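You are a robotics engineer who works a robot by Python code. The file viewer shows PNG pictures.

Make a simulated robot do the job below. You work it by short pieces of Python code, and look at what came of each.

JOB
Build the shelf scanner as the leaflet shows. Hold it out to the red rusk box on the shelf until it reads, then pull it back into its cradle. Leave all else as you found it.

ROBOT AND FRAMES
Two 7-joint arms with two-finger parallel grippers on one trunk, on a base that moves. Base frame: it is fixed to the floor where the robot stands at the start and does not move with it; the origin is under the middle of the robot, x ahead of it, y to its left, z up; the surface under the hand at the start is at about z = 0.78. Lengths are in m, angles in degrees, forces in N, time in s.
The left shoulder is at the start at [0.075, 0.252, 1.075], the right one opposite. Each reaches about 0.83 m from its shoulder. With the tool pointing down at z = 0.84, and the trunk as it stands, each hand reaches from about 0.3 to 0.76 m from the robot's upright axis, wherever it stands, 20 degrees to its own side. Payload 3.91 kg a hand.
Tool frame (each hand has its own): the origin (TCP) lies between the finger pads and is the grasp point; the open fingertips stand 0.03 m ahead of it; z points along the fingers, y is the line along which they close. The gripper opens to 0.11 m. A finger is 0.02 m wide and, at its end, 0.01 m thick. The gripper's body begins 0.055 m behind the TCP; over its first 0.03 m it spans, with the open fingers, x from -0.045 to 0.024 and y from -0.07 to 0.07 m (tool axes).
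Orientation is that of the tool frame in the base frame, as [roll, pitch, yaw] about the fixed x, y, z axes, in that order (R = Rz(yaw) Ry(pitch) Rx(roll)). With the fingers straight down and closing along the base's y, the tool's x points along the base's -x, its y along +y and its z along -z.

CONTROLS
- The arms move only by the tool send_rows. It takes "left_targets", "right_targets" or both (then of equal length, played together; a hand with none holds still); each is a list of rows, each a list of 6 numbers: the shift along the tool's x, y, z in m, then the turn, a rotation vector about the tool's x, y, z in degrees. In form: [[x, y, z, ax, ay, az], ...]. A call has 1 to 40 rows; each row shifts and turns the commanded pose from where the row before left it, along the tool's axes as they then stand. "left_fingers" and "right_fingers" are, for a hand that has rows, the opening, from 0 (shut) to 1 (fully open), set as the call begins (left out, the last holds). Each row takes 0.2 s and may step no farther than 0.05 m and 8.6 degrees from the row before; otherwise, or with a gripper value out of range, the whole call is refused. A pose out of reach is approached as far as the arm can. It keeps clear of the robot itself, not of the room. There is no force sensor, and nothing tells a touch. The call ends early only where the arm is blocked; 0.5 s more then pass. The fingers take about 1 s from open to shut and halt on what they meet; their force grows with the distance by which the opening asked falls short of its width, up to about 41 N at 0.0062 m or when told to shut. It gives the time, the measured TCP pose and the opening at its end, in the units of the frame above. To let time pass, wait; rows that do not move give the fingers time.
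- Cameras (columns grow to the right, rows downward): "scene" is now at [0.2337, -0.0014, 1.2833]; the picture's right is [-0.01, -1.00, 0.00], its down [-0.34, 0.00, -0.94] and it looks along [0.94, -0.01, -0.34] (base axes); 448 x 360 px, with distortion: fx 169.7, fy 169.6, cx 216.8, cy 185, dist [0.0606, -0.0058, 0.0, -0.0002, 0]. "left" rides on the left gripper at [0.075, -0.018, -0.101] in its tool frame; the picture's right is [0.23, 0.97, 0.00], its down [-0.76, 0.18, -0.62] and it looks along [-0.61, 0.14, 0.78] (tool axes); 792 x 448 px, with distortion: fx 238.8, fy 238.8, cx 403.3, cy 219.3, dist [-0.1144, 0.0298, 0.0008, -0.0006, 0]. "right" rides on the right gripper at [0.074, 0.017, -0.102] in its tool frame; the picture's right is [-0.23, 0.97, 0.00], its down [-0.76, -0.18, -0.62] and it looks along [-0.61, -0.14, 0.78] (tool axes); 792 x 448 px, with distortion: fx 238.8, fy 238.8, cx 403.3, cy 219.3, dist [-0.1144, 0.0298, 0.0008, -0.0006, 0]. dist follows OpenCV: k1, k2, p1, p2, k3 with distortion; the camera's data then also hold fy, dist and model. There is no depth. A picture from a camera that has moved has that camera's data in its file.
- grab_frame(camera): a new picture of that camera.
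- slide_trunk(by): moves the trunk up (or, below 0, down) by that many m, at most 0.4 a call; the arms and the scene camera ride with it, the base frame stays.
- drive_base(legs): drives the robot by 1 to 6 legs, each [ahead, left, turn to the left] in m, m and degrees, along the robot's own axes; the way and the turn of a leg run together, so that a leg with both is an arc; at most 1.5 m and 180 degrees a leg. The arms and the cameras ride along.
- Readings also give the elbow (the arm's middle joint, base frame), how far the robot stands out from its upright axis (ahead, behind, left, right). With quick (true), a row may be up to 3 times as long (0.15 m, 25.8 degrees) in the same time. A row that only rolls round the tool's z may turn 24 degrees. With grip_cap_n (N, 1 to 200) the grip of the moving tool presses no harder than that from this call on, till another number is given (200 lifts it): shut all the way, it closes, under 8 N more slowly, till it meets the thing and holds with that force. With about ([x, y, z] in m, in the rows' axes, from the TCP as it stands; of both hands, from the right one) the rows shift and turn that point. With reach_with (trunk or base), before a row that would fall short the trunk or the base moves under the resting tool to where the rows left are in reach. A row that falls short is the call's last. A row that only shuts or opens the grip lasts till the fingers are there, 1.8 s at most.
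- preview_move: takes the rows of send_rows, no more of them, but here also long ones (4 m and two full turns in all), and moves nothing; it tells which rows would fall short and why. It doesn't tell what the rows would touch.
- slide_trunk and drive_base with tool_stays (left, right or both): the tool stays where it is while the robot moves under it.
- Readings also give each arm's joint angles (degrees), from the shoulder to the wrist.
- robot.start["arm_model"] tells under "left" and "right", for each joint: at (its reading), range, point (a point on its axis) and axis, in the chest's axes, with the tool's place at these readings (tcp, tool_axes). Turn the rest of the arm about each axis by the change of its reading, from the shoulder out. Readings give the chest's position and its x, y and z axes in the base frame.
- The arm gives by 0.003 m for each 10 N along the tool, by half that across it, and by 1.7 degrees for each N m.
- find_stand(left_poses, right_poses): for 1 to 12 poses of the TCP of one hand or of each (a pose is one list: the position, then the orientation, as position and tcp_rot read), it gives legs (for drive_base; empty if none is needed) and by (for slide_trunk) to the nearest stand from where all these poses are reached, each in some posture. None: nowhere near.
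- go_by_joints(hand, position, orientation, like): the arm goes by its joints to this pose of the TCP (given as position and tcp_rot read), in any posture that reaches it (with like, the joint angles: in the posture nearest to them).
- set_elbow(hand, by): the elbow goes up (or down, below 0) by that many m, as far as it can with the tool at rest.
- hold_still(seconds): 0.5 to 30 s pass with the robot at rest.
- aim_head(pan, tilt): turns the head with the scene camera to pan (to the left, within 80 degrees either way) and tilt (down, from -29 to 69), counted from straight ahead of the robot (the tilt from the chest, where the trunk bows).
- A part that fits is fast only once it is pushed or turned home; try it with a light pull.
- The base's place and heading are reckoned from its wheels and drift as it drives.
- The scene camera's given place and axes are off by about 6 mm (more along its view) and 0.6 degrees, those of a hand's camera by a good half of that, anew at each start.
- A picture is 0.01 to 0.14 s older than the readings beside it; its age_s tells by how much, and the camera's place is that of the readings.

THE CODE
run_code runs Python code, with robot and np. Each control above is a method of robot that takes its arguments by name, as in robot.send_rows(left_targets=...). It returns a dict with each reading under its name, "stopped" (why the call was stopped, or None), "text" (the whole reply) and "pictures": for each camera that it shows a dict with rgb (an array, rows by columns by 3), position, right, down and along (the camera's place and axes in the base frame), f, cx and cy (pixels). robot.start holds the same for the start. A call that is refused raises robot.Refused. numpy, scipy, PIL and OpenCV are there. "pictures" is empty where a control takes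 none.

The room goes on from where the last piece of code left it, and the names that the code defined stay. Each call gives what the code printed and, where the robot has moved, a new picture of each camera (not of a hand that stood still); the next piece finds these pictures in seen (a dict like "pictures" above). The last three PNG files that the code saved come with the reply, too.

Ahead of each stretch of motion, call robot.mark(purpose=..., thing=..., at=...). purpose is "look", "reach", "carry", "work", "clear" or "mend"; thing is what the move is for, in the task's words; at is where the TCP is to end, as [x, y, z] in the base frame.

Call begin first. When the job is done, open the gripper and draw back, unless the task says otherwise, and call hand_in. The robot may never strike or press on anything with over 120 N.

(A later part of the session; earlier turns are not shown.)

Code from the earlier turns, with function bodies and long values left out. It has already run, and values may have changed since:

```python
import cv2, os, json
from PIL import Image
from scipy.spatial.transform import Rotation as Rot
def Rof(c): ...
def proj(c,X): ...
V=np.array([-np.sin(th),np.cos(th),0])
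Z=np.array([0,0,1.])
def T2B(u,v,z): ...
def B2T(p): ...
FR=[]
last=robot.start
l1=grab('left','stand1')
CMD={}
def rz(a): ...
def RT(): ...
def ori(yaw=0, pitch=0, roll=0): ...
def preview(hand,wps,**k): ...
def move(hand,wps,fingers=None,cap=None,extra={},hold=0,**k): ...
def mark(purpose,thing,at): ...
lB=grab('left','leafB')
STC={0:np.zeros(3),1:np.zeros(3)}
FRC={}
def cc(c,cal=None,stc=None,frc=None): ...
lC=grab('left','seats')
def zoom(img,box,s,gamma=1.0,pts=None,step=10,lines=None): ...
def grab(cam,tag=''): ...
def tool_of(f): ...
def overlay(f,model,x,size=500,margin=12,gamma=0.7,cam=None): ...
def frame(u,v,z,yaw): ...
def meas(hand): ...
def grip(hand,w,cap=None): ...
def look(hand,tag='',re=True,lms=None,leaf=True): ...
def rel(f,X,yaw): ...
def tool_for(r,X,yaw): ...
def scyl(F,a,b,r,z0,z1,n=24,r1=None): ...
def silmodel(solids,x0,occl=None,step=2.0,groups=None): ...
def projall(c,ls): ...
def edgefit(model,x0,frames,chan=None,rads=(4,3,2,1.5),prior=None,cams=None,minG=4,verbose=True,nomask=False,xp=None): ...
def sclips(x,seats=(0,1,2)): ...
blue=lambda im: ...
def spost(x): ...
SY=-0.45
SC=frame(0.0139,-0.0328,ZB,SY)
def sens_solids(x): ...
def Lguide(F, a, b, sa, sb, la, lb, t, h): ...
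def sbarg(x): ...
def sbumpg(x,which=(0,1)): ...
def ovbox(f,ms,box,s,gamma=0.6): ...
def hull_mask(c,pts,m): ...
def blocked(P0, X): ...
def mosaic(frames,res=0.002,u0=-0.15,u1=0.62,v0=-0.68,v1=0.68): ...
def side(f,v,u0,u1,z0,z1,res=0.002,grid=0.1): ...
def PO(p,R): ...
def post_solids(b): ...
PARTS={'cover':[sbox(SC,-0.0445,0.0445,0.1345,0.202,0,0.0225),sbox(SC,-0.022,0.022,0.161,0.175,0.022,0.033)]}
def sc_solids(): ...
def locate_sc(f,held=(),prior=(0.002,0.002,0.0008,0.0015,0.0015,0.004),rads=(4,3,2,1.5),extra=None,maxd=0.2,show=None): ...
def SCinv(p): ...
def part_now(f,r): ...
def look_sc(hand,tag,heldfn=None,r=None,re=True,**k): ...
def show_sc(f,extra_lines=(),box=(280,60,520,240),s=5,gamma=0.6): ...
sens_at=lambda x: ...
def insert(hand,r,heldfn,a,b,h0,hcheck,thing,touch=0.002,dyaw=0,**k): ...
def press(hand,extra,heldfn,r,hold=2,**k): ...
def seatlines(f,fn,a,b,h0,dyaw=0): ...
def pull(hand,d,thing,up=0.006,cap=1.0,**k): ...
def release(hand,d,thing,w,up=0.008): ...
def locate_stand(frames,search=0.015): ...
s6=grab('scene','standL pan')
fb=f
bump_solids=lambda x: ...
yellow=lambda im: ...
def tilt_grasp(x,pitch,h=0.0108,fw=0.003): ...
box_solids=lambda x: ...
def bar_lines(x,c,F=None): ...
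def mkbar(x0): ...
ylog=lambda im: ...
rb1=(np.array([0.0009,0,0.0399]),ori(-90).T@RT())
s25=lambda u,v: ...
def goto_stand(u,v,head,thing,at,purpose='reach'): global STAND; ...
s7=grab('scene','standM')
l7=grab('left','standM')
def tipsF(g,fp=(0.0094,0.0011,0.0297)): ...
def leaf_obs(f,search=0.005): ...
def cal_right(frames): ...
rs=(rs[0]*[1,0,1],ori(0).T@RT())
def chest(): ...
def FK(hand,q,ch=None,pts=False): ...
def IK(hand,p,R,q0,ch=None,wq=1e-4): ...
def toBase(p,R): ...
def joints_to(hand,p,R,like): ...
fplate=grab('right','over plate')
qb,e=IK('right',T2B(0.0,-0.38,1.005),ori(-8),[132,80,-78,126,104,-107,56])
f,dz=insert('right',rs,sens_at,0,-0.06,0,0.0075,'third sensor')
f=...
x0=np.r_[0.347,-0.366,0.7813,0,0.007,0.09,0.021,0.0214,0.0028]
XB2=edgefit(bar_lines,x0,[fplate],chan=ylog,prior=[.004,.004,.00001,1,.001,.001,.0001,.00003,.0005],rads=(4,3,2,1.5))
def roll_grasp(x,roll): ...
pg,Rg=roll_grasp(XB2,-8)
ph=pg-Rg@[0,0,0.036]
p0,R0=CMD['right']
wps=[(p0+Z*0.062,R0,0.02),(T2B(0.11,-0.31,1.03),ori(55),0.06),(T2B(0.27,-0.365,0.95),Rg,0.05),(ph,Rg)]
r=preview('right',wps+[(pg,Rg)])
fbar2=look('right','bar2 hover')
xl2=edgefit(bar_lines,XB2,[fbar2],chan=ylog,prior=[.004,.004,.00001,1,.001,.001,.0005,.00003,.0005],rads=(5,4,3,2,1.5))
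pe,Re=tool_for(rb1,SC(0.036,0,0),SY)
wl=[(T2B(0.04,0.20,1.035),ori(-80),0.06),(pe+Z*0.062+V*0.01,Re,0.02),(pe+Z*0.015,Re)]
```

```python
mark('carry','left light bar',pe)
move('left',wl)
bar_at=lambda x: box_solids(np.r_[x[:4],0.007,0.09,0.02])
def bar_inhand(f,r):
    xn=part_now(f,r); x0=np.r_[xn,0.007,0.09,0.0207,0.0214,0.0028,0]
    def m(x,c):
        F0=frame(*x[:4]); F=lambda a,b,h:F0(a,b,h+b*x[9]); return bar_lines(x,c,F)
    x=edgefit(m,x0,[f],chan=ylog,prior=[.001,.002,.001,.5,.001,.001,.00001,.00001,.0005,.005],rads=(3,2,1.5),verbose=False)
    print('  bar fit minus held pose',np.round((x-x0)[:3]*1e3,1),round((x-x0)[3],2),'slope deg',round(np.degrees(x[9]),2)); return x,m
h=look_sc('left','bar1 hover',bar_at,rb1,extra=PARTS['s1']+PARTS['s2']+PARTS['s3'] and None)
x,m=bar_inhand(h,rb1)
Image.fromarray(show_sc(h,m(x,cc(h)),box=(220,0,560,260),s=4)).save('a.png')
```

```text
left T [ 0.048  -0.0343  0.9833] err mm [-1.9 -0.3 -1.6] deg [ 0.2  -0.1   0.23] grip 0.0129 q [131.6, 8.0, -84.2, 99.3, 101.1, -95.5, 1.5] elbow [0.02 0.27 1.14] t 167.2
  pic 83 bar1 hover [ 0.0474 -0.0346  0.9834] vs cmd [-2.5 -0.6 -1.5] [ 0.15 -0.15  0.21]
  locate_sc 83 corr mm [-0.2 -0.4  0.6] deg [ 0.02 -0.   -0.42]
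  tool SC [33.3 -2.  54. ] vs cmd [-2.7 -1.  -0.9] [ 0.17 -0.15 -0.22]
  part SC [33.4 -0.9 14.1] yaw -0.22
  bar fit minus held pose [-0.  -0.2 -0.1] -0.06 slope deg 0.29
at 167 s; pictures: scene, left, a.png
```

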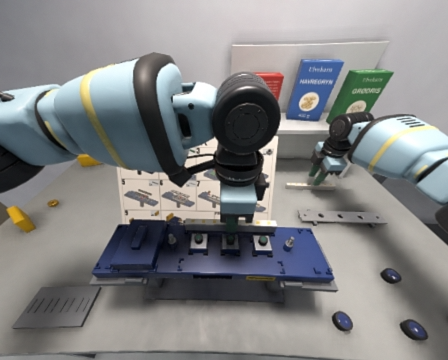

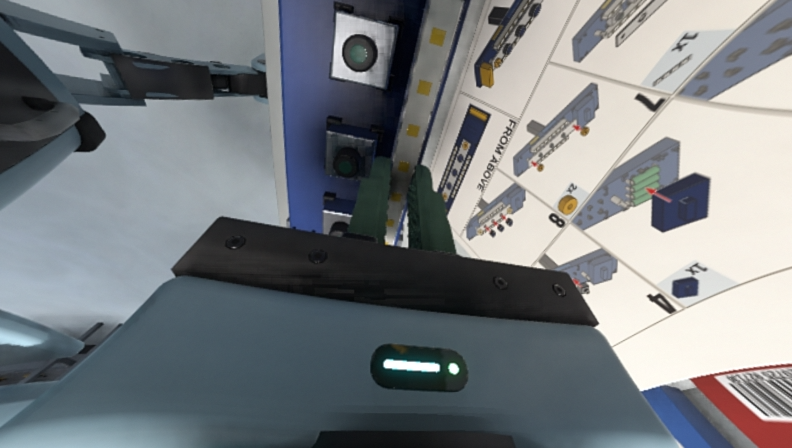

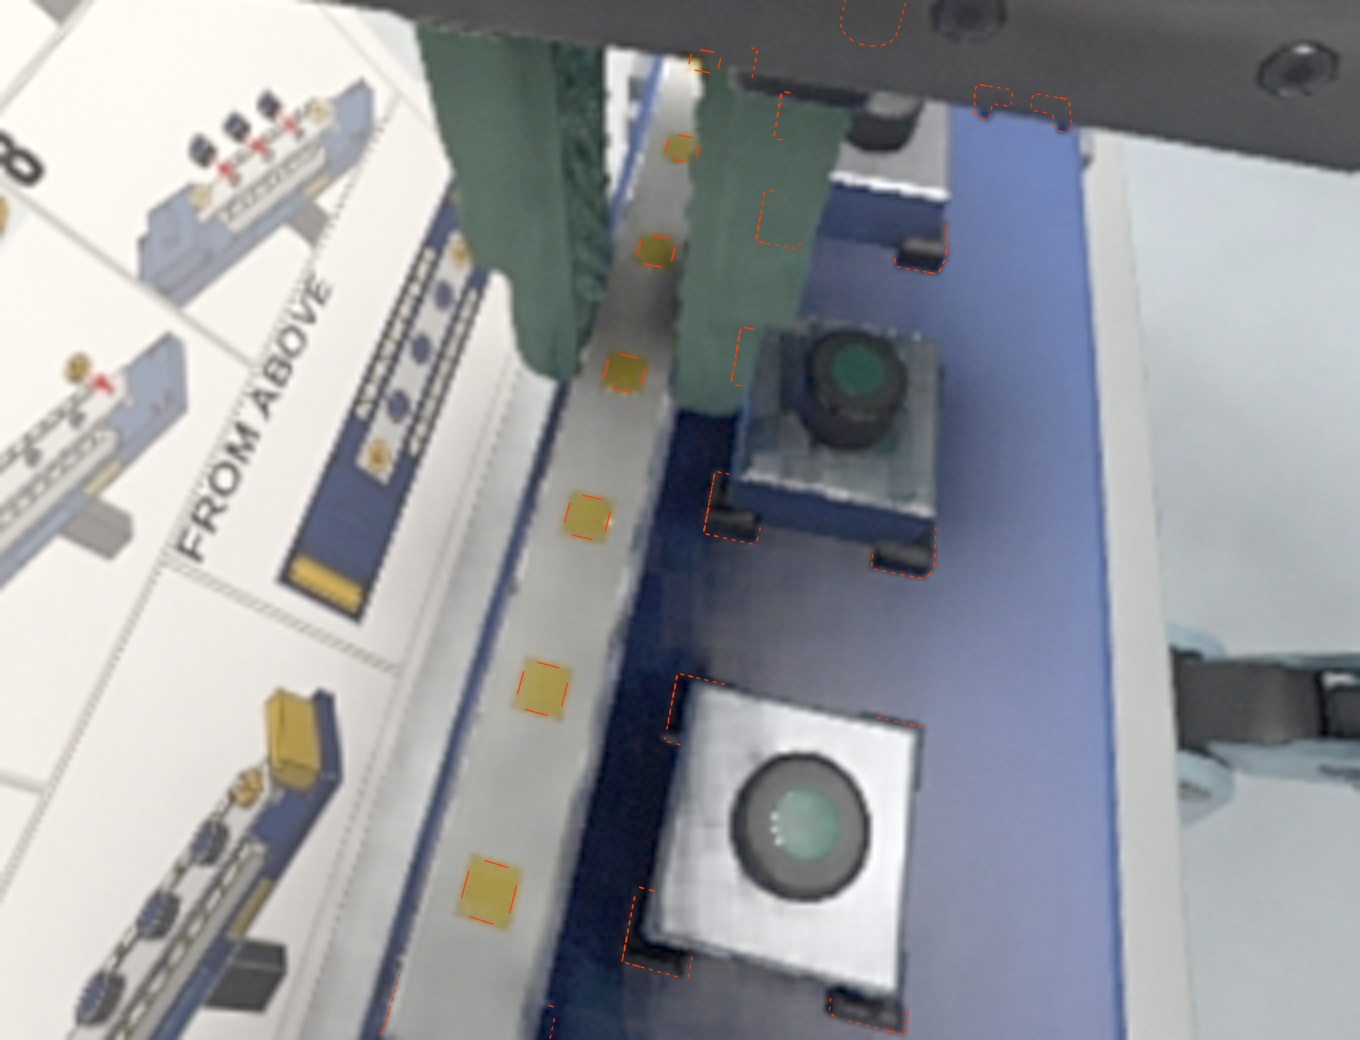

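```python
def slab_lines(x,c,bmin=-0.17,bmax=0.232):
    a=SCinv(c['position']); o=[]
    for s,aa in((-1,x[0]),(1,x[1])):
        if s*(a[0]-aa)<0.002:
            bs=np.arange(max(bmin,a[1]-0.16),min(bmax,a[1]+0.16),0.003)
            o+=[np.array([SC(aa,b-0.0005,-0.001),SC(aa,b+0.0005,-0.001)]) for b in bs]
    return o
def cull(ls,c,occl):
    oh=[cv2.convexHull(q.astype(np.float32)) for q in (proj(c,v) for v,e in occl) if np.isfinite(q).all()]
    q=proj(c,np.array([l.mean(0) for l in ls]))
    return [k for k,p in enumerate(q) if np.isfinite(p).all() and not any(cv2.pointPolygonTest(hh,tuple(map(float,p)),True)>-2 for hh in oh)]
SL=np.array([-0.048,0.048])
for i in (lC['id'],49,53,77,80,64,83,lB['id']):
    f_=FR[i]; c=cc(f_); ks=cull(slab_lines(SL,c),c,sum(PARTS.values(),[]))
    edgefit(lambda x,c:[slab_lines(x,c)[k] for k in [0]][:0]+[l for k,l in enumerate(slab_lines(x,c)) if k in set(ks)],SL,[f_],prior=[.002,.002],rads=(2.5,1.5),chan=blue)
```

```text
fit [-0.0475  0.0485] n [149] med px 0.22
fit [-0.048   0.0485] n [109] med px 0.11
fit [-0.048   0.0487] n [110] med px 0.28
fit [-0.048   0.0486] n [130] med px 0.08
fit [-0.048   0.0485] n [129] med px 0.09
fit [-0.048   0.0481] n [94] med px 0.13
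fit [-0.0488  0.0471] n [195] med px 0.29
fit [-0.048   0.0489] n [198] med px 0.24
at 167 s; pictures: none, as the robot has not moved
```

```python
SL=np.array([-0.0478,0.0485])
def locate_sc(f,held=(),prior=(0.002,0.002,0.0008,0.0015,0.0015,0.004),rads=(4,3,2,1.5),extra=None,maxd=0.2,show=None,slab=True):
    c=cc(f); o=c['position']; So=sc_solids()+(extra or []); occl=list(held)+sum(PARTS.values(),[])
    So=[s for s in So if np.linalg.norm((s[0].mean(0)-o)[:2])<maxd or f['cam']=='scene']
    l0=silmodel(lambda x:So,None,occl=occl)(None,c)
    if slab:
        ls=slab_lines(SL,c)[::2]
        if ls: l0=l0+[ls[k] for k in cull(ls,c,occl)]
    A=np.array(l0)
    piv=tool_of(f)[0] if f['cam']!='scene' else o
    def m(x,c_):
        Rm=Rot.from_rotvec(RT()@x[3:]).as_matrix()
        return list((A-piv-RT()@x[:3])@Rm+piv)
    x=edgefit(m,np.zeros(6),[f],prior=prior,rads=rads,verbose=False)
    Rm=Rot.from_rotvec(RT()@x[3:]).as_matrix(); newp=piv+RT()@x[:3]+Rm@(o-piv); newR=Rm@Rof(c)
    c0=cc(f,frc=np.zeros(6)); Q=rz(np.degrees(STC[f['stand']][2]))
    FRC[f['id']]=np.r_[Q.T@(newp-c0['position']),Q.T@Rot.from_matrix(newR@Rof(c0).T).as_rotvec()]
    print('  locate_sc',f['id'],'corr mm',np.round(x[:3]*1e3,1),'deg',np.round(np.degrees(x[3:]),2))
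    f['sc_lines']=l0
    return x
locate_sc(h,bar_at(part_now(h,rb1)))
x=part_now(h,rb1); print(SCinv(T2B(*x[:3]))*1e3,x[3]-SY)
x,m=bar_inhand(h,rb1)
Image.fromarray(show_sc(h,m(x,cc(h)),box=(220,0,560,260),s=4)).save('a.png')
```

```text
locate_sc 83 corr mm [-0.1 -0.1 -0.7] deg [-0.01 -0.04 -0.11]
[33.3883 -1.0885 13.4084] -0.321631956460195
  bar fit minus held pose [-0.  -0.2 -0.1] -0.06 slope deg 0.29
at 167 s; pictures: a.png
```

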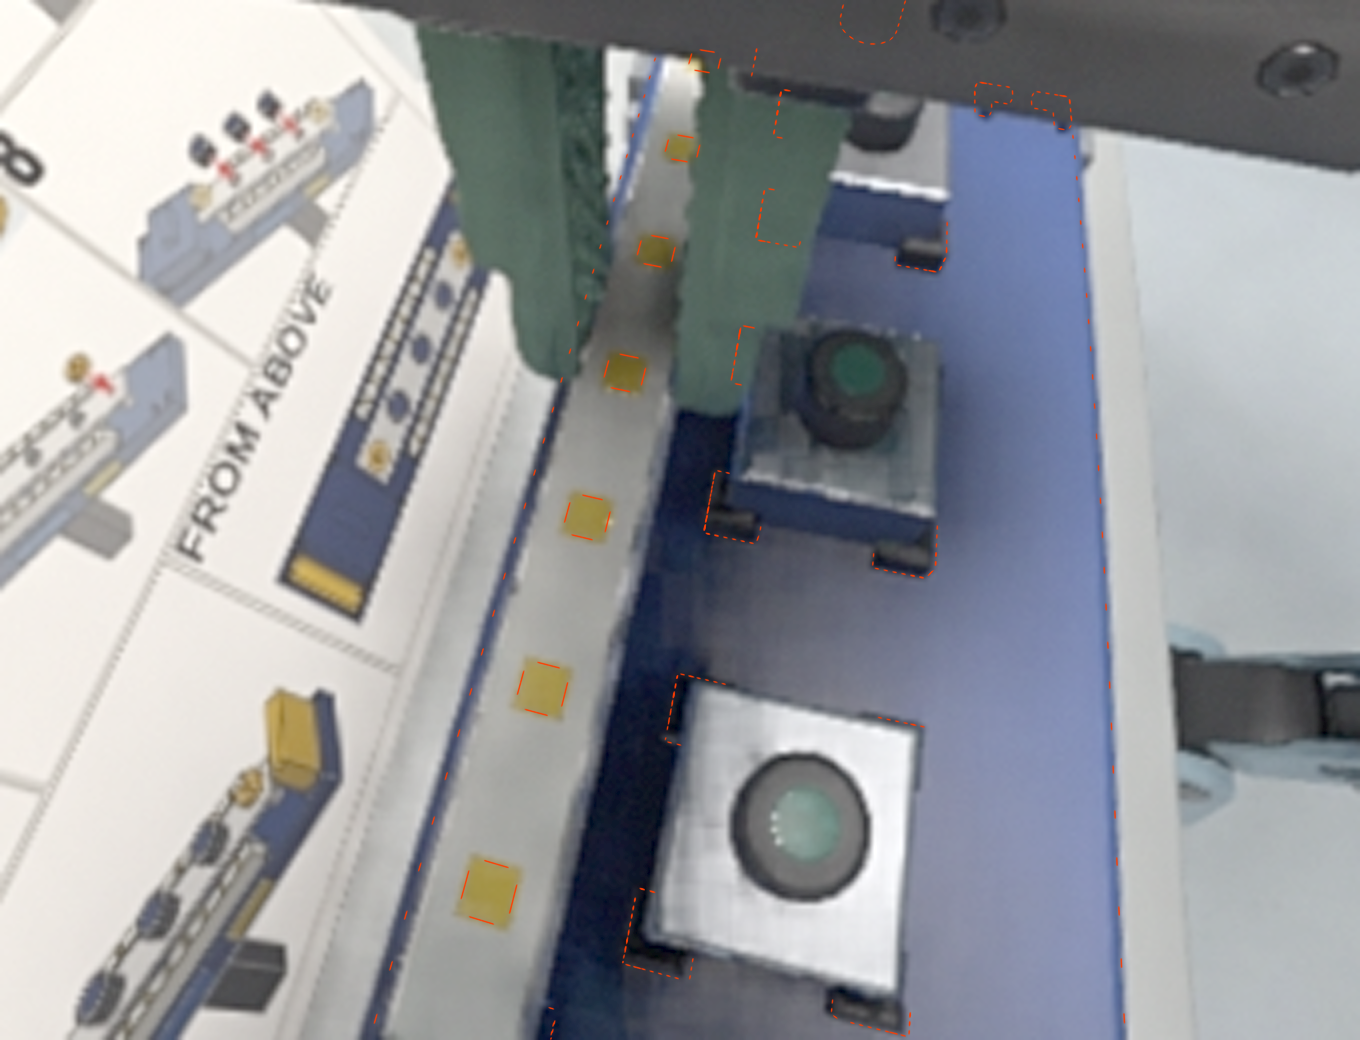

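```python
CMD['left']=tool_of(h)
f,dz=insert('left',rb1,bar_at,0.036,0,0,0.005,'left light bar')
print(dz); x,m=bar_inhand(f,rb1)
sc=grab('scene','bar1 down'); locate_sc(sc,bar_at(part_now(f,rb1)),prior=(0.003,0.003,0.001,0.002,0.002,0.004),rads=(2,1.5))
Image.fromarray(show_sc(f,m(x,cc(f)),box=(220,0,560,260),s=4)).save('a.png')
Image.fromarray(zoom(sc,(160,200,310,270),9,0.8,step=0,lines=projall(cc(sc),seatlines(sc,bar_at,0.036,0,0)))).save('b.png')
```

```text
left T [ 0.0511 -0.0331  0.9747] err mm [ 1.2  0.8 -0.2] deg [-0.2   0.2   0.23] grip 0.0129 q [130.6, 8.3, -84.7, 99.1, 100.4, -94.9, 0.9] elbow [0.03 0.27 1.13] t 168.1
  pic 84 low [ 0.0506 -0.0337  0.9752] vs cmd [0.7 0.3 0.3] [-0.2   0.22  0.23]
  locate_sc 84 corr mm [ 0.  -0.4  0. ] deg [ 0.01 -0.04  0.2 ]
  tool SC [36.7 -1.  45.2] vs cmd [ 0.7 -0.1  0.3] [-0.19  0.18  0.44]
  part SC [36.6 -0.2  5.3] yaw 0.44
left T [ 0.0512 -0.0336  0.9707] err mm [1.3 0.3 2.8] deg [-0.2  -0.1   0.23] grip 0.0129 q [130.2, 8.4, -85.0, 99.6, 99.7, -94.5, 1.1] elbow [0.02 0.27 1.13] t 168.8
  pic 85 down [ 0.05   -0.0337  0.9702] vs cmd [0.1 0.3 2.3] [-0.16 -0.06  0.18]
  locate_sc 85 corr mm [-0.4 -0.8 -1.7] deg [-0.04 -0.06 -0.02]
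  tool SC [35.7 -1.4 38.5] vs cmd [-0.3 -0.5  0.6] [-0.2  -0.12  0.16]
  part SC [35.7 -0.7 -1.4] yaw 0.16
-0.001409625578905005
  bar fit minus held pose [ 0.  -0.1 -0. ] 0.01 slope deg 0.09
  locate_sc 86 corr mm [ 0.2 -0.3  0.5] deg [-0.01  0.   -0.14]
at 169 s; pictures: scene, left, a.png, b.png
```

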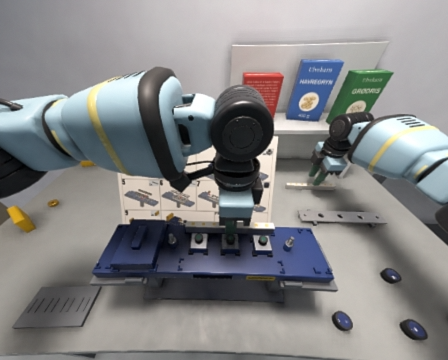

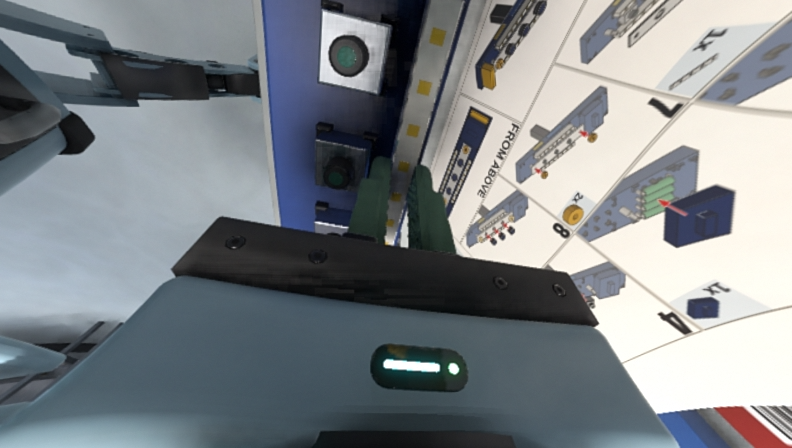

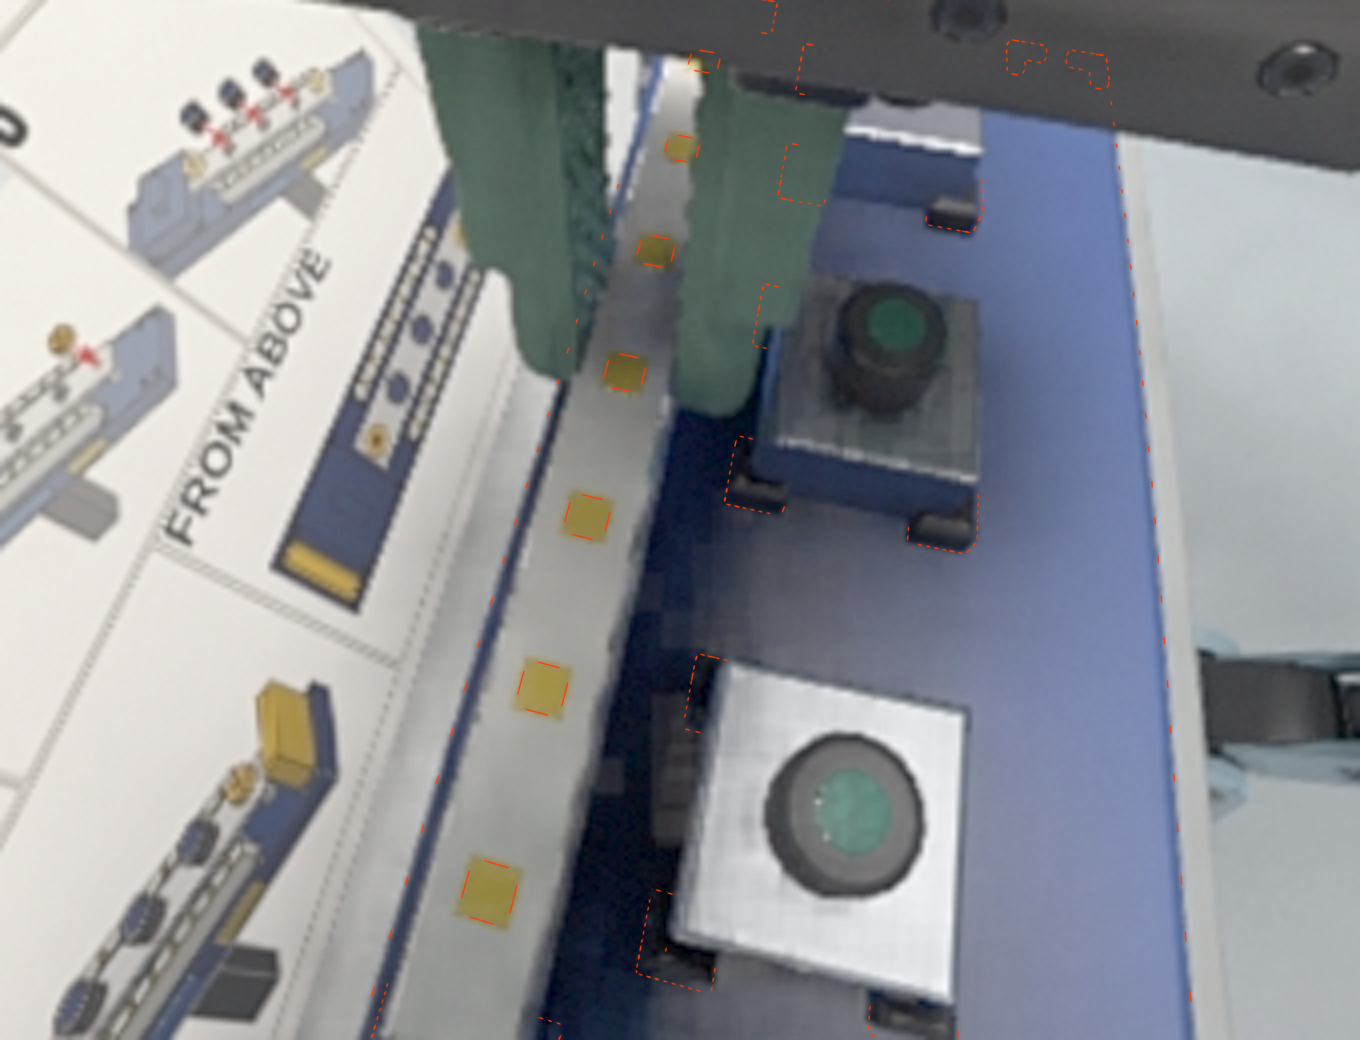

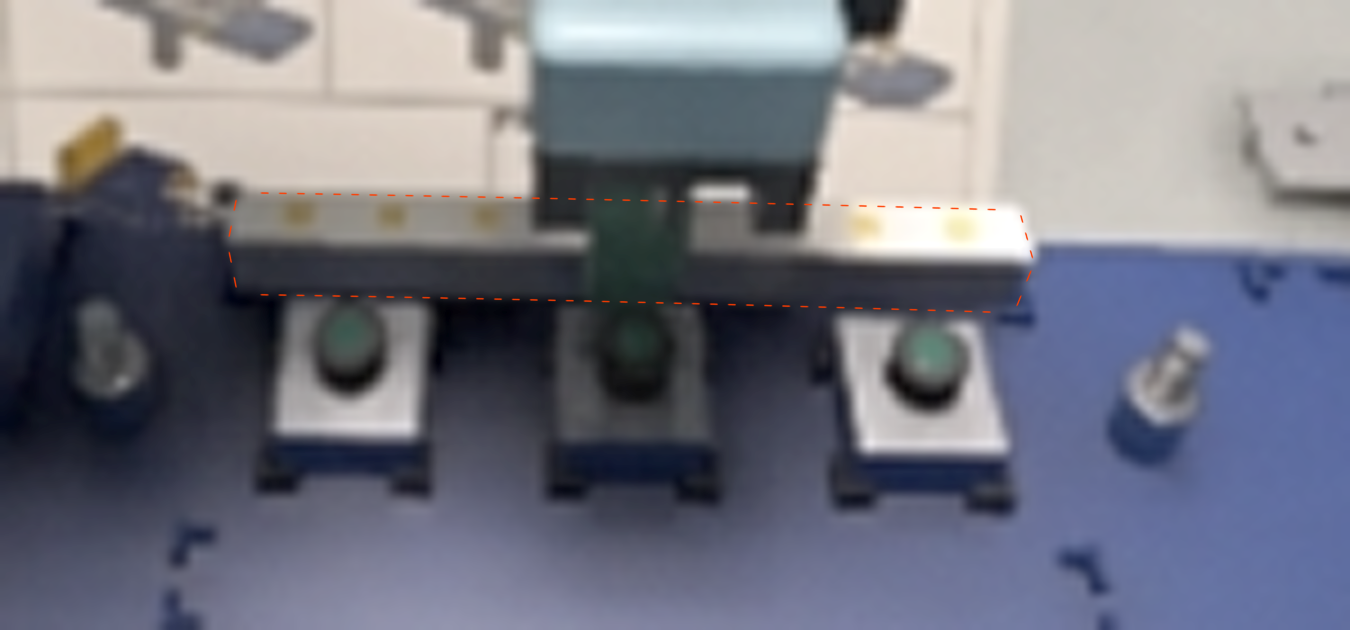

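```python
def pull(hand,d,thing,up=0.0045,cap=1.0,**k):
    w=last[hand+'_grip_width']
    mark('clear','light pull and let go of '+thing,CMD[hand][0]+Z*(d+up))
    move(hand,[(CMD[hand][0]+Z*(d-0.001),None)],v=0.008)
    move(hand,[(CMD[hand][0],None)],fingers=max(w-0.003,0)/0.11,cap=cap,hold=1)
    move(hand,[(CMD[hand][0]+Z*(up+0.001),None)],v=0.003)
    return look_sc(hand,'pulled',**k)
f1,d=press('left',0.0055,bar_at,rb1); d=max(d,(meas('left')[0]-CMD['left'][0])[2]-0.0005); print(d)
f2=pull('left',d,'left light bar',heldfn=bar_at,r=rb1)
for q in (f1,f2):
    x,m=bar_inhand(q,rb1); print(np.round(SCinv(T2B(*x[:3]))*1e3,1))
xs_=np.r_[B2T(SC(0.036,0,0)),SY,0.007,0.09,0.0207,0.0214,0.0028]
Image.fromarray(np.hstack([show_sc(q,bar_lines(xs_,cc(q)),box=(280,0,480,260),s=3.6) for q in (f1,f2)])).save('a.png')
```

```text
left T [ 0.0512 -0.0336  0.9707] err mm [1.3 0.3 8.3] deg [-0.2  -0.1   0.13] grip 0.0129 q [130.4, 8.5, -85.7, 99.5, 99.9, -93.8, 0.7] elbow [0.03 0.28 1.13] t 169.6
  pic 87 pushed [ 0.05   -0.0337  0.9702] vs cmd [0.1 0.3 7.8] [-0.17 -0.07  0.06]
  locate_sc 87 corr mm [-0.3 -0.3 -0.8] deg [-0.04 -0.05  0.06]
  tool SC [35.8 -0.8 39.4] vs cmd [-0.2  0.1  7. ] [-0.2  -0.12  0.12]
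  part SC [35.8 -0.1 -0.5] yaw 0.12
0.007799999999999974
left T [ 0.0513 -0.0337  0.9707] err mm [1.4 0.3 1.5] deg [-0.3  -0.2   0.03] grip 0.0129 q [130.4, 8.5, -85.6, 99.6, 99.9, -93.9, 0.8] elbow [0.03 0.28 1.13] t 170.1
left T [ 0.0516 -0.0337  0.9707] err mm [1.7 0.3 1.5] deg [-0.2   0.2   0.23] grip 0.0133 q [130.3, 8.5, -85.6, 99.4, 100.0, -94.0, 0.7] elbow [0.03 0.28 1.14] t 171.0
left T [ 0.0508 -0.0337  0.9749] err mm [1.  0.3 0.2] deg [-0.1  -0.3   0.23] grip 0.014 q [130.7, 8.5, -85.3, 99.6, 100.1, -94.3, 1.0] elbow [0.03 0.27 1.13] t 171.9
  pic 88 pulled [ 0.0503 -0.0331  0.9744] vs cmd [ 0.4  0.9 -0.3] [-0.12 -0.21  0.25]
  locate_sc 88 corr mm [-0.6 -0.2 -0.9] deg [-0.03 -0.06  0.  ]
  tool SC [35.8 -0.2 43.5] vs cmd [-0.2  0.7 -1.2] [-0.15 -0.27  0.25]
  part SC [36.   0.6  3.6] yaw 0.25
  bar fit minus held pose [-0.  -0.1  0. ] 0.04 slope deg 0.1
[35.8 -0.2 -0.5]
  bar fit minus held pose [-0.  -0.5 -2.9] 0.0 slope deg 0.11
[36.   0.1  0.6]
at 172 s; pictures: scene, left, a.png
```

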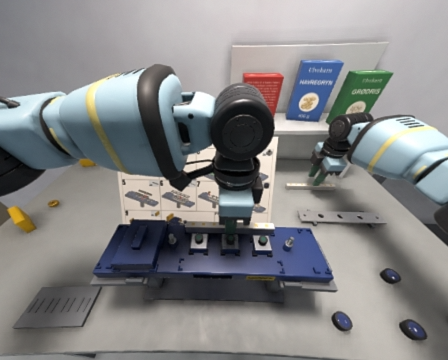

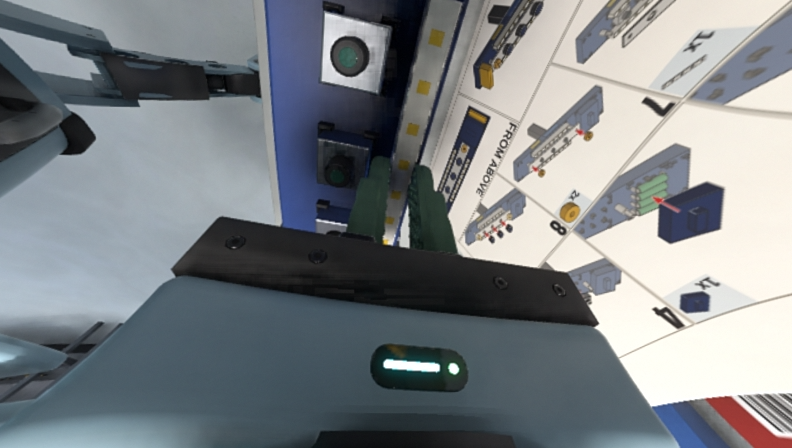

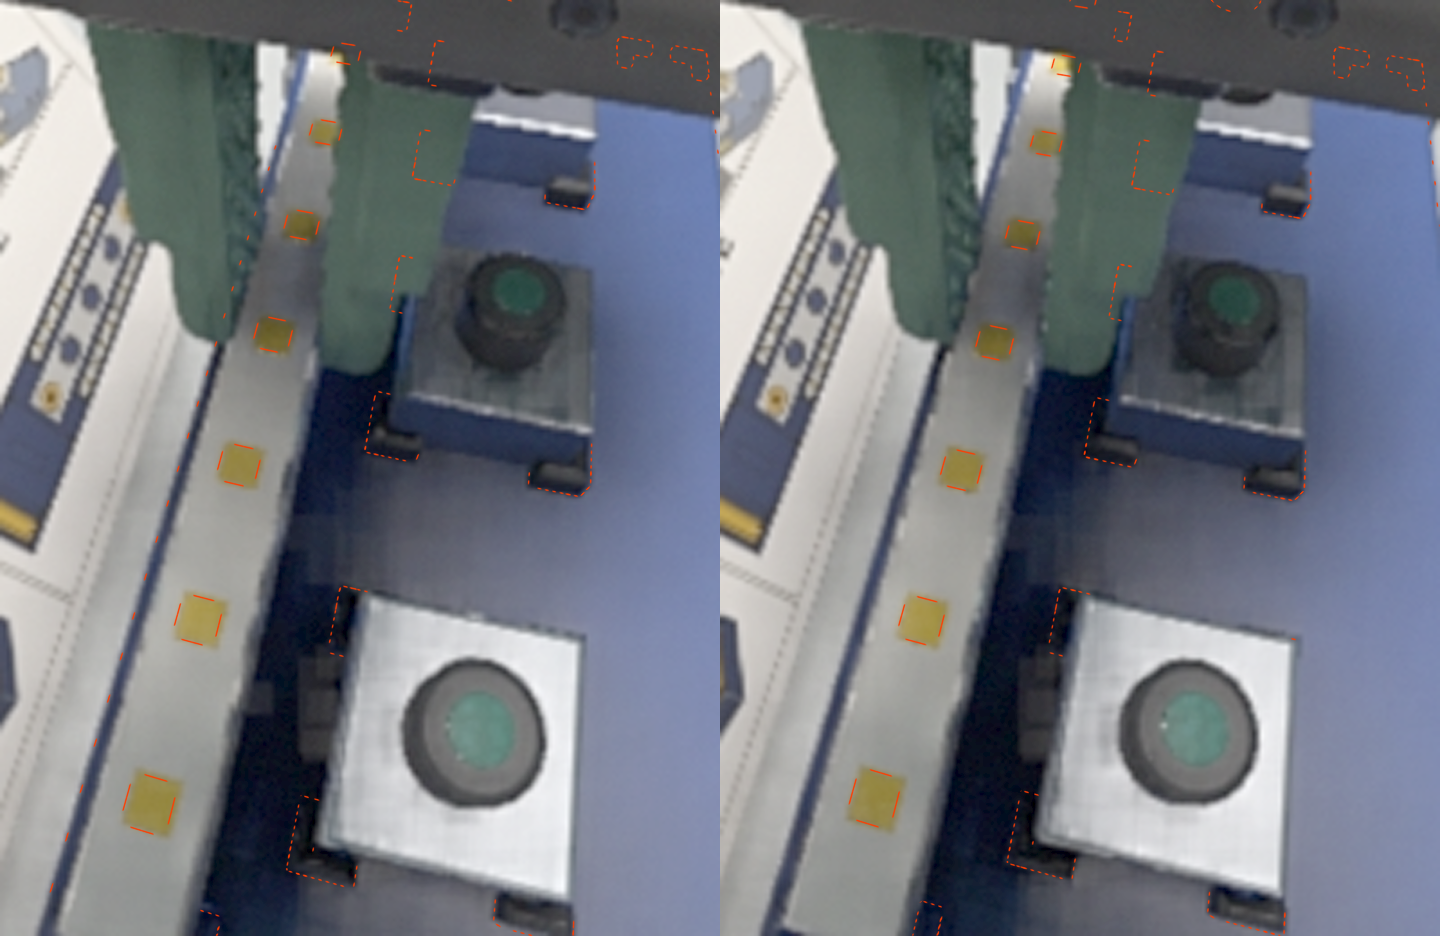

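```python
PARTS['bar1']=bar_at(np.r_[B2T(SC(0.036,0,0)),SY])
def silmodel(solids,x0,occl=None,step=2.0,groups=None):
    cache={}
    def und(c,v):
        q=(v-c['position'])@Rof(c)
        if (q[:,2]<1e-3).any(): return None
        return q[:,:2]/q[:,2:]*c['f']
    def m(x,c):
        key=c['id']; So=solids(x)
        if key not in cache:
            S0=solids(x0); qs=[und(c,v) for v,e in S0]; good=[q is not None for q in qs]
            hulls=[cv2.convexHull(q.astype(np.float32)) if g else None for q,g in zip(qs,good)]
            oh=[cv2.convexHull(q.astype(np.float32)) for q in (und(c,v) for v,e in (occl or [])) if q is not None]
            runs=[]
            for k,(v,ed) in enumerate(S0):
                if not good[k]: continue
                q=qs[k]; qd=proj(c,v)
                for i,j in ed:
                    Lp=np.linalg.norm(qd[i]-qd[j]); Lp=Lp if np.isfinite(Lp) else 200; mid=(q[i]+q[j])/2
                    if Lp<0.3 or cv2.pointPolygonTest(hulls[k],tuple(map(float,mid)),True)>0.02: continue
                    n=max(1,int(Lp/step)); ts=(np.arange(n)+0.5)/n
                    if len(ed)==12 and n>6: ts=ts[1:-1]
                    pts=und(c,v[i]*(1-ts[:,None])+v[j]*ts[:,None])
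                    for t,pt in zip(ts,pts):
                        pt=tuple(map(float,pt))
                        if any(cv2.pointPolygonTest(hulls[o],pt,True)>0.1 for o in range(len(S0)) if o!=k and good[o] and (groups is None or groups[o]>=groups[k])): continue
                        if any(cv2.pointPolygonTest(hh,pt,True)>-1 for hh in oh): continue
                        runs.append((k,i,j,t,0.2/n))
            cache[key]=runs
        return [np.array([So[k][0][i]*(1-s)+So[k][0][j]*s for s in (t-d,t+d)]) for k,i,j,t,d in cache[key]]
    return m
def cull(ls,c,occl):
    def und(v):
        q=(v-c['position'])@Rof(c); return None if (q[:,2]<1e-3).any() else q[:,:2]/q[:,2:]*c['f']
    oh=[cv2.convexHull(q.astype(np.float32)) for q in (und(v) for v,e in occl) if q is not None]
    out=[]
    for k,l in enumerate(ls):
        p=und(l.mean(0)[None])
        if p is not None and not any(cv2.pointPolygonTest(hh,tuple(map(float,p[0])),True)>-2 for hh in oh): out.append(k)
    return out
nut_solids=lambda x:[scyl(frame(x[0],x[1],x[2],0),0,0,x[3],0,x[4],24)]
fr=[l7,FR[14],FR[49],lB,s7]
xn_=[0.238,0.55,0.7813,0.014,0.012]
for it in range(2): xn_=edgefit(silmodel(nut_solids,xn_),xn_,fr,chan=yellow,prior=[.006,.006,.0001,.002,.003],rads=(4,3,2,1.5))
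XN1=xn_
xb_=[0.168,0.567,0.7813,-55,0.01,0.04,0.05]
for it in range(3): xb_=edgefit(silmodel(box_solids,xb_),xb_,[l7,FR[14],FR[49],l1,s7],chan=yellow,prior=[.01,.01,.0001,10,.001,.001,.008],rads=(7,5,3,2,1.5))
XQ1=xb_
xb2=[0.485,0.553,0.7813,20,0.01,0.04,0.05]
for it in range(3): xb2=edgefit(silmodel(box_solids,xb2),xb2,[fb,s7,s6],chan=yellow,prior=[.01,.01,.0001,10,.001,.001,.008],rads=(7,5,3,2,1.5))
XQ2=xb2
Image.fromarray(np.vstack([np.hstack([overlay(q,silmodel(nut_solids,XN1),XN1,size=360,gamma=0.8) for q in fr[:4]]),np.hstack([overlay(q,silmodel(box_solids,xx),xx,size=360,gamma=0.8) for q,xx in ((l7,XQ1),(FR[14],XQ1),(s7,XQ1),(fb,XQ2))])])).save('a.png')
```

```text
fit [0.2471 0.5516 0.7813 0.0104 0.0121] n [48, 56, 56, 66, 54] med px 0.35
fit [0.2471 0.5515 0.7814 0.0104 0.012 ] n [50, 56, 56, 55, 56] med px 0.35
fit [  0.169    0.5738   0.7813 -37.7472   0.0101   0.0393   0.0452] n [122, 104, 99, 63, 64] med px 0.33
fit [  0.1691   0.574    0.7813 -37.7542   0.0101   0.0391   0.0452] n [120, 89, 83, 55, 58] med px 0.31
fit [  0.1691   0.574    0.7813 -37.7633   0.0101   0.0391   0.0453] n [120, 89, 82, 55, 58] med px 0.31
fit [ 0.4844  0.5542  0.7813 20.2167  0.0096  0.0399  0.0474] n [190, 58, 48] med px 0.14
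fit [ 0.4844  0.5542  0.7813 20.2339  0.0096  0.0399  0.0474] n [186, 58, 48] med px 0.14
fit [ 0.4844  0.5541  0.7814 20.2245  0.0096  0.0399  0.0474] n [186, 58, 48] med px 0.14
at 172 s; pictures: a.png
```

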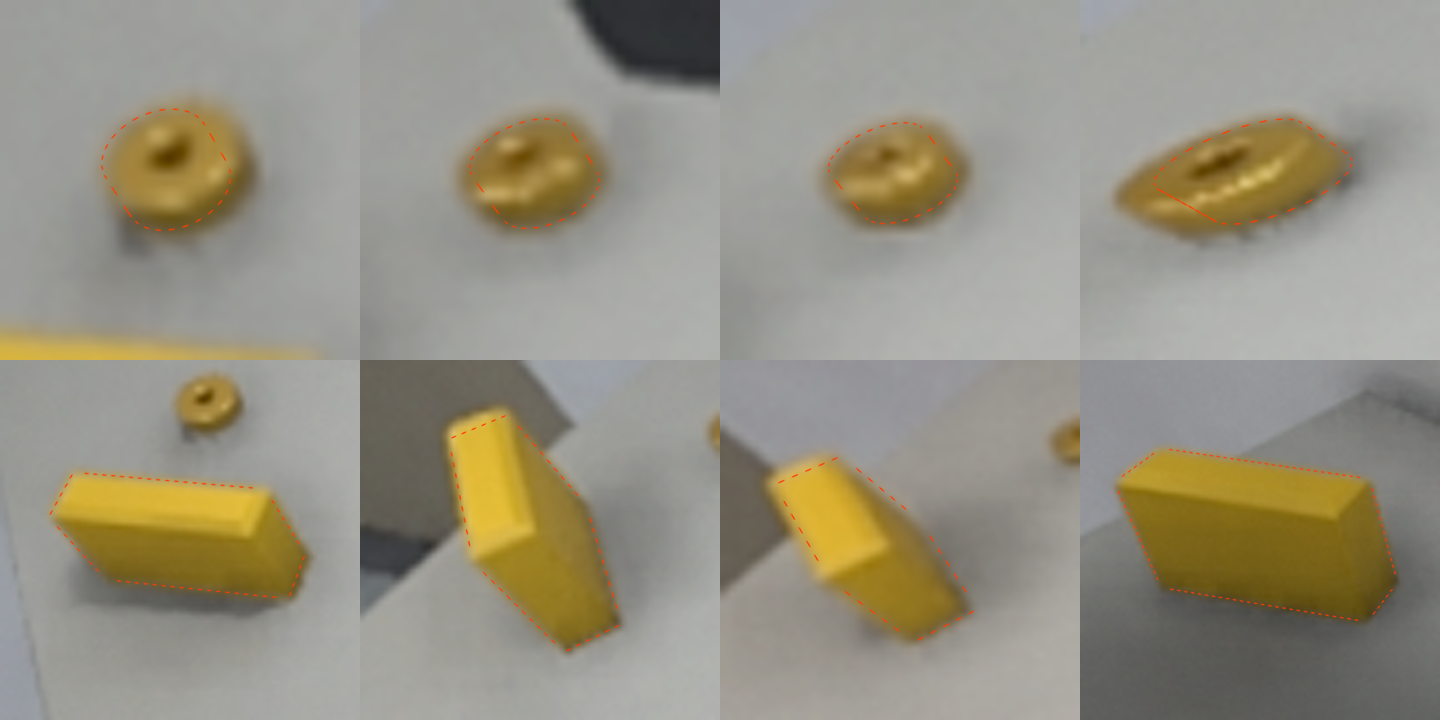

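```python
p0,R0=CMD['left']
mark('clear','let go of left light bar',p0+Z*0.02)
move('left',[(p0+Z*0.0005,R0)],fingers=0.0185/0.11,cap=38)
move('left',[(p0+Z*0.024,R0)],v=0.015,ease=False)
ph=T2B(0.247,0.55,0.862); Rg=ori(10)
wps=[(p0+Z*0.062,R0,0.02),(T2B(0.10,0.28,1.03),ori(-45),0.06),(T2B(0.235,0.53,0.94),Rg,0.04),(ph,Rg)]
r=preview('left',wps+[(ph-Z*0.048,Rg)]); assert 'every row' in r['text']
mark('reach','left nut',T2B(0.247,0.55,0.814))
move('left',wps,fingers=0.042/0.11,cap=38)
fn1=look('left','nut1 hover')
# right hand grips the bar
fbar2=look('right','bar2 hover')
xl2=edgefit(bar_lines,xl2,[fbar2],chan=ylog,prior=[.004,.004,.00001,1,.001,.001,.0005,.00003,.0005],rads=(3,2,1.5))
pg,Rg=roll_grasp(xl2,-8)
mark('reach','right light bar',pg)
move('right',[(pg,Rg)],v=0.02)
grip('right',0,cap=38)
fg=look('right','bar2 gripped',re=False)
```

```text
left T [ 0.0512 -0.0327  0.975 ] err mm [1.5 0.7 1. ] deg [ 0.05  0.27 -0.53] grip 0.0179 q [130.8, 8.4, -85.1, 99.4, 100.2, -94.5, 0.4] elbow [0.02 0.27 1.13] t 172.8
left T [ 0.0515 -0.0332  0.9996] err mm [1.8 0.1 2.1] deg [ 0.05  0.17 -0.63] grip 0.0179 q [132.5, 8.2, -83.1, 98.1, 102.2, -96.6, -0.1] elbow [0.02 0.27 1.15] t 173.7
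19 rows: every row is in reach
left T [0.2513 0.5489 0.8655] err mm [ 4.3 -1.1  3.5] deg [ 0.28  0.15 -0.22] grip 0.0419 q [116.8, 44.4, -85.5, 35.0, 86.7, -88.5, -0.4] elbow [-0.05  0.46  1.06] t 177.7
  pic 89 nut1 hover [0.2513 0.5497 0.8649] vs cmd [ 4.3 -0.3  2.9] [ 0.24  0.15 -0.27]
  pic 90 bar2 hover [ 0.3402 -0.3644  0.8559] vs cmd [ 1.   0.9 -1.1] [-0.01 -0.1  -0.05]
fit [ 0.3484 -0.3667  0.7813 -0.4062  0.007   0.09    0.0201  0.0214  0.0026] n [96] med px 0.13
right T [ 0.3432 -0.3675  0.8209] err mm [-1.  -0.8  0.4] deg [ 0.3   0.2  -0.02] grip 0.0336 q [112.7, 28.5, -81.9, 36.4, 81.4, -78.3, -81.2] elbow [ 0.01 -0.38  1.03] t 178.7
right T [ 0.3433 -0.3674  0.8207] err mm [-0.9 -0.7  0.2] deg [0.3  0.1  0.08] grip 0.0126 q [112.7, 28.5, -81.8, 36.5, 81.4, -78.3, -81.2] elbow [ 0.01 -0.38  1.03] t 179.2
  pic 91 bar2 gripped [ 0.3437 -0.3678  0.8205] vs cmd [-0.5 -1.1  0. ] [0.28 0.11 0.02]
at 179 s; pictures: scene, right, left
```

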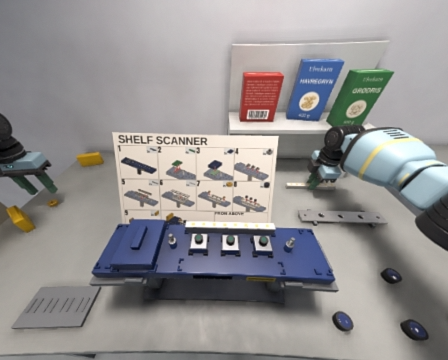

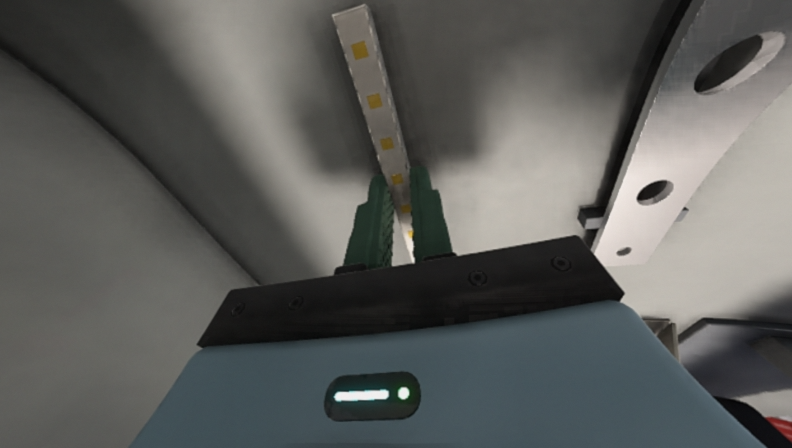

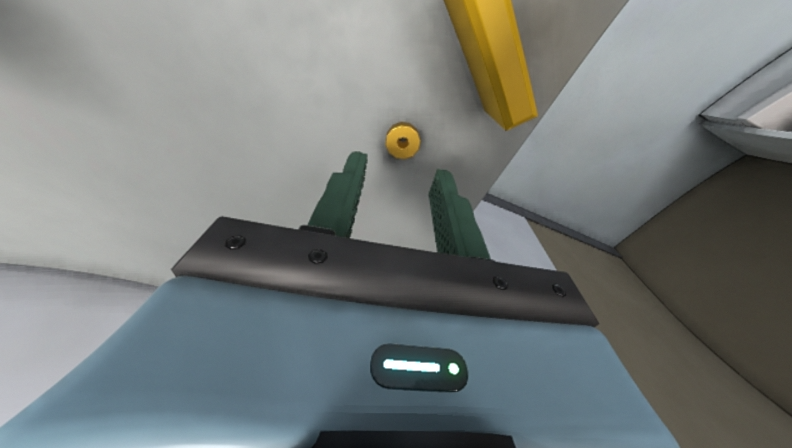

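```python
rb2=(np.array([0.0011,0,0.0395]),ori(90).T@RT())
pe,Re=tool_for(rb2,SC(-0.036,0,0),SY)
wps=[(pg-Rg@[0,0,0.04],Rg,0.02),(T2B(0.26,-0.365,0.96),Rg,0.05),(T2B(0.03,-0.30,1.035),Re,0.06),(pe+Z*0.063-V*0.01,Re,0.02),(pe+Z*0.016,Re)]
r=preview('right',wps+[(pe-Z*0.005,Re)])
if 'every row' in r['text']:
    mark('carry','right light bar',pe)
    move('right',wps)
    h=look_sc('right','bar2 hover',bar_at,rb2)
    x,m=bar_inhand(h,rb2)
    Image.fromarray(show_sc(h,m(x,cc(h)),box=(220,0,560,260),s=4)).save('a.png')
```

```text
18 rows: every row is in reach
right T [-0.0242 -0.0326  0.986 ] err mm [-2.1 -1.2  0.5] deg [0.   0.2  0.33] grip 0.0126 q [134.8, 20.5, -84.1, 121.9, 106.6, -92.1, 13.1] elbow [ 0.02 -0.34  1.16] t 183.4
  pic 92 bar2 hover [-0.0238 -0.0335  0.9861] vs cmd [-1.7 -2.1  0.6] [0.03 0.2  0.31]
  locate_sc 92 corr mm [ 0.6 -0.   0.9] deg [-0.04 -0.    0.06]
  tool SC [-37.   -1.1  57. ] vs cmd [-1.1 -2.2  1.5] [-0.01  0.2   0.38]
  part SC [-37.2  -2.2  17.5] yaw 0.38
  bar fit minus held pose [-0.1  1.3  0.6] 0.15 slope deg -0.2
at 183 s; pictures: scene, right, a.png
```

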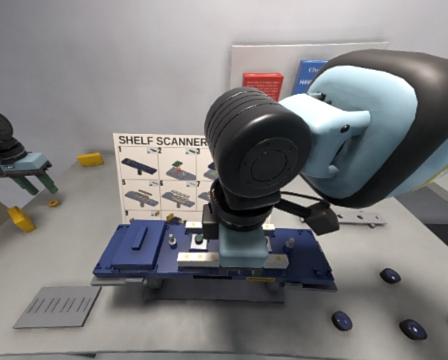

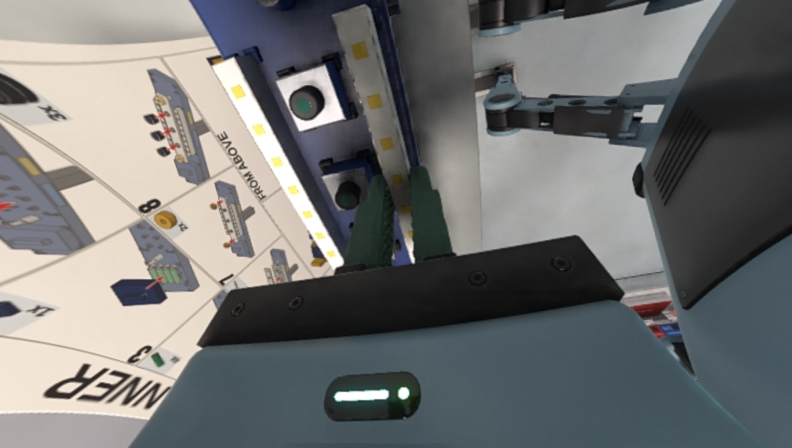

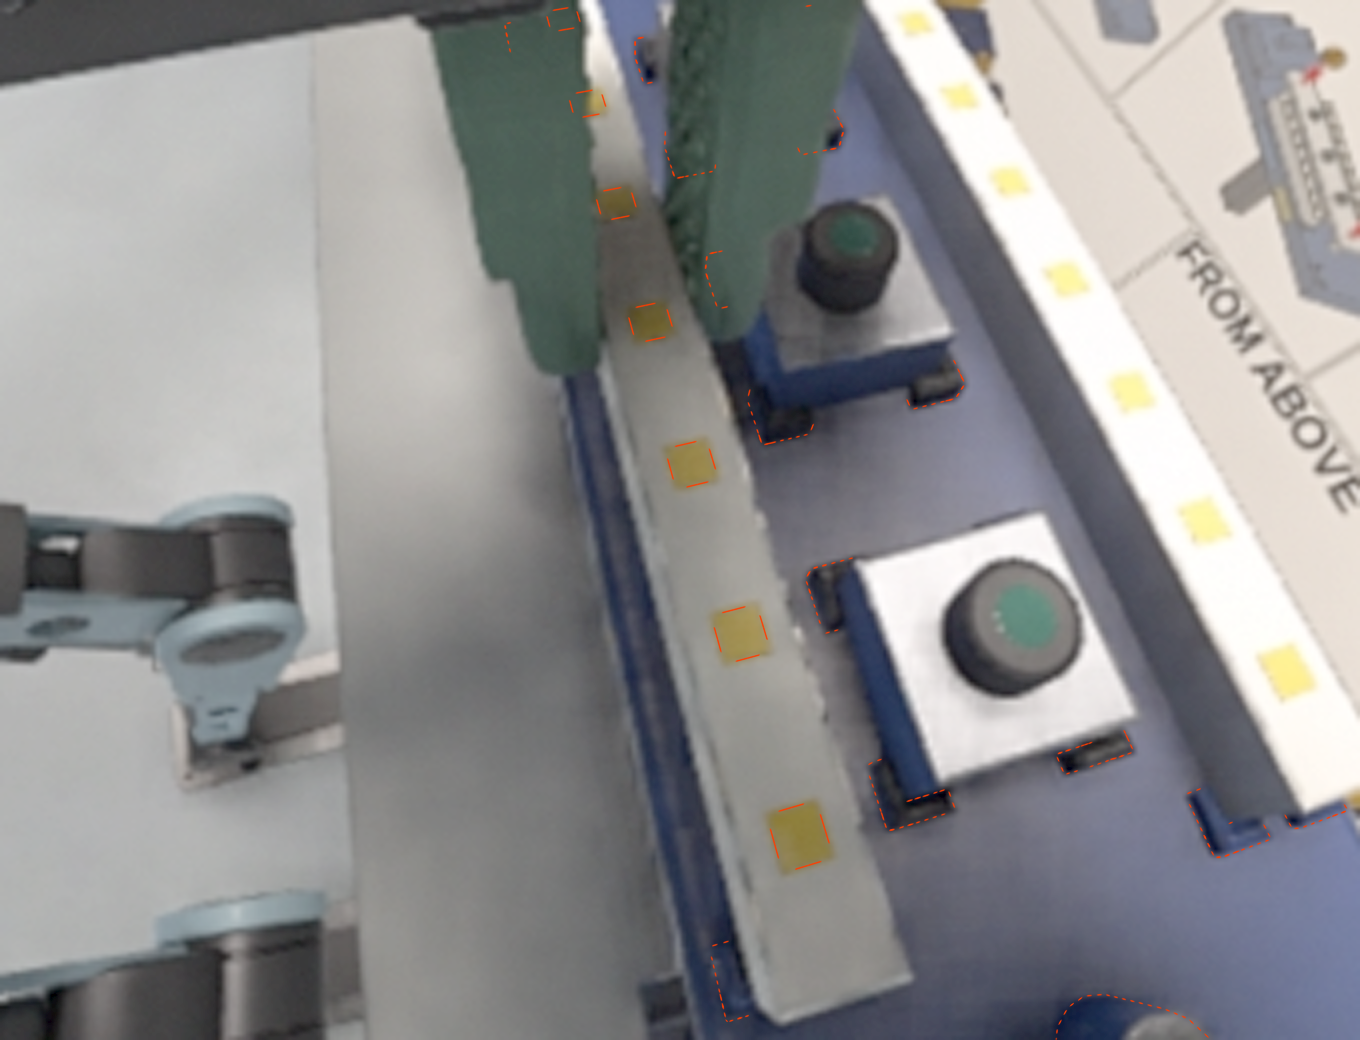

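```python
rb2=rel(h,T2B(*x[:3]),x[3]); print(rb2[0]); rb2=(rb2[0],ori(90).T@RT()@rz(0.15))
def farbar(f):
    x=edgefit(bar_lines,xs_,[f],chan=ylog,prior=[.002,.002,.00001,.5,.001,.001,.00001,.00001,.0005],rads=(3,2,1.5),verbose=False); print('  far bar at',np.round(SCinv(T2B(*x[:3]))*1e3,1),round(x[3]-SY,2))
farbar(h)
f,dz=insert('right',rb2,bar_at,-0.036,0,0,0.005,'right light bar')
farbar(FR[f['id']-1]); farbar(f)
print(dz); x,m=bar_inhand(f,rb2)
Image.fromarray(show_sc(f,m(x,cc(f)),box=(220,0,560,260),s=4)).save('a.png')
```

```text
[-0.0002  0.0001  0.0389]
  far bar at [36.5  0.   0. ] -0.03
right T [-0.0228 -0.0317  0.9734] err mm [-0.8  1.  -0.5] deg [ 0.    0.3  -0.02] grip 0.0126 q [133.5, 20.3, -85.3, 122.2, 104.7, -91.2, 13.8] elbow [ 0.02 -0.34  1.15] t 184.5
  pic 93 low [-0.0222 -0.0326  0.9736] vs cmd [-0.2  0.1 -0.3] [ 0.01  0.24 -0.04]
  locate_sc 93 corr mm [0.6 1.  1. ] deg [-0.03 -0.01  0.06]
  tool SC [-35.5   0.9  44.7] vs cmd [0.4 1.1 0.7] [-0.02  0.23  0.01]
  part SC [-35.7   1.1   5.7] yaw 0.01
right T [-0.0222 -0.0322  0.9689] err mm [-0.2  0.5  2. ] deg [ 0.3  -0.1  -0.12] grip 0.0126 q [133.1, 20.6, -85.7, 122.9, 103.7, -90.8, 14.2] elbow [ 0.02 -0.34  1.15] t 185.5
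  pic 94 down [-0.0224 -0.0324  0.969 ] vs cmd [-0.4  0.3  2.1] [ 0.25 -0.13 -0.14]
  locate_sc 94 corr mm [ 0.1 -0.6  1. ] deg [-0.04 -0.01  0.24]
  tool SC [-36.2  -0.5  40. ] vs cmd [-0.3 -0.3  3.1] [ 0.2  -0.13  0.09]
  part SC [-36.2  -0.1   1.1] yaw 0.09
  far bar at [36.6  0.1  0. ] -0.0
  far bar at [36.6  0.2  0. ] 0.04
0.0010515441755998278
  bar fit minus held pose [-0.1 -0.1  0. ] -0.02 slope deg 0.02
at 186 s; pictures: scene, right, a.png
```

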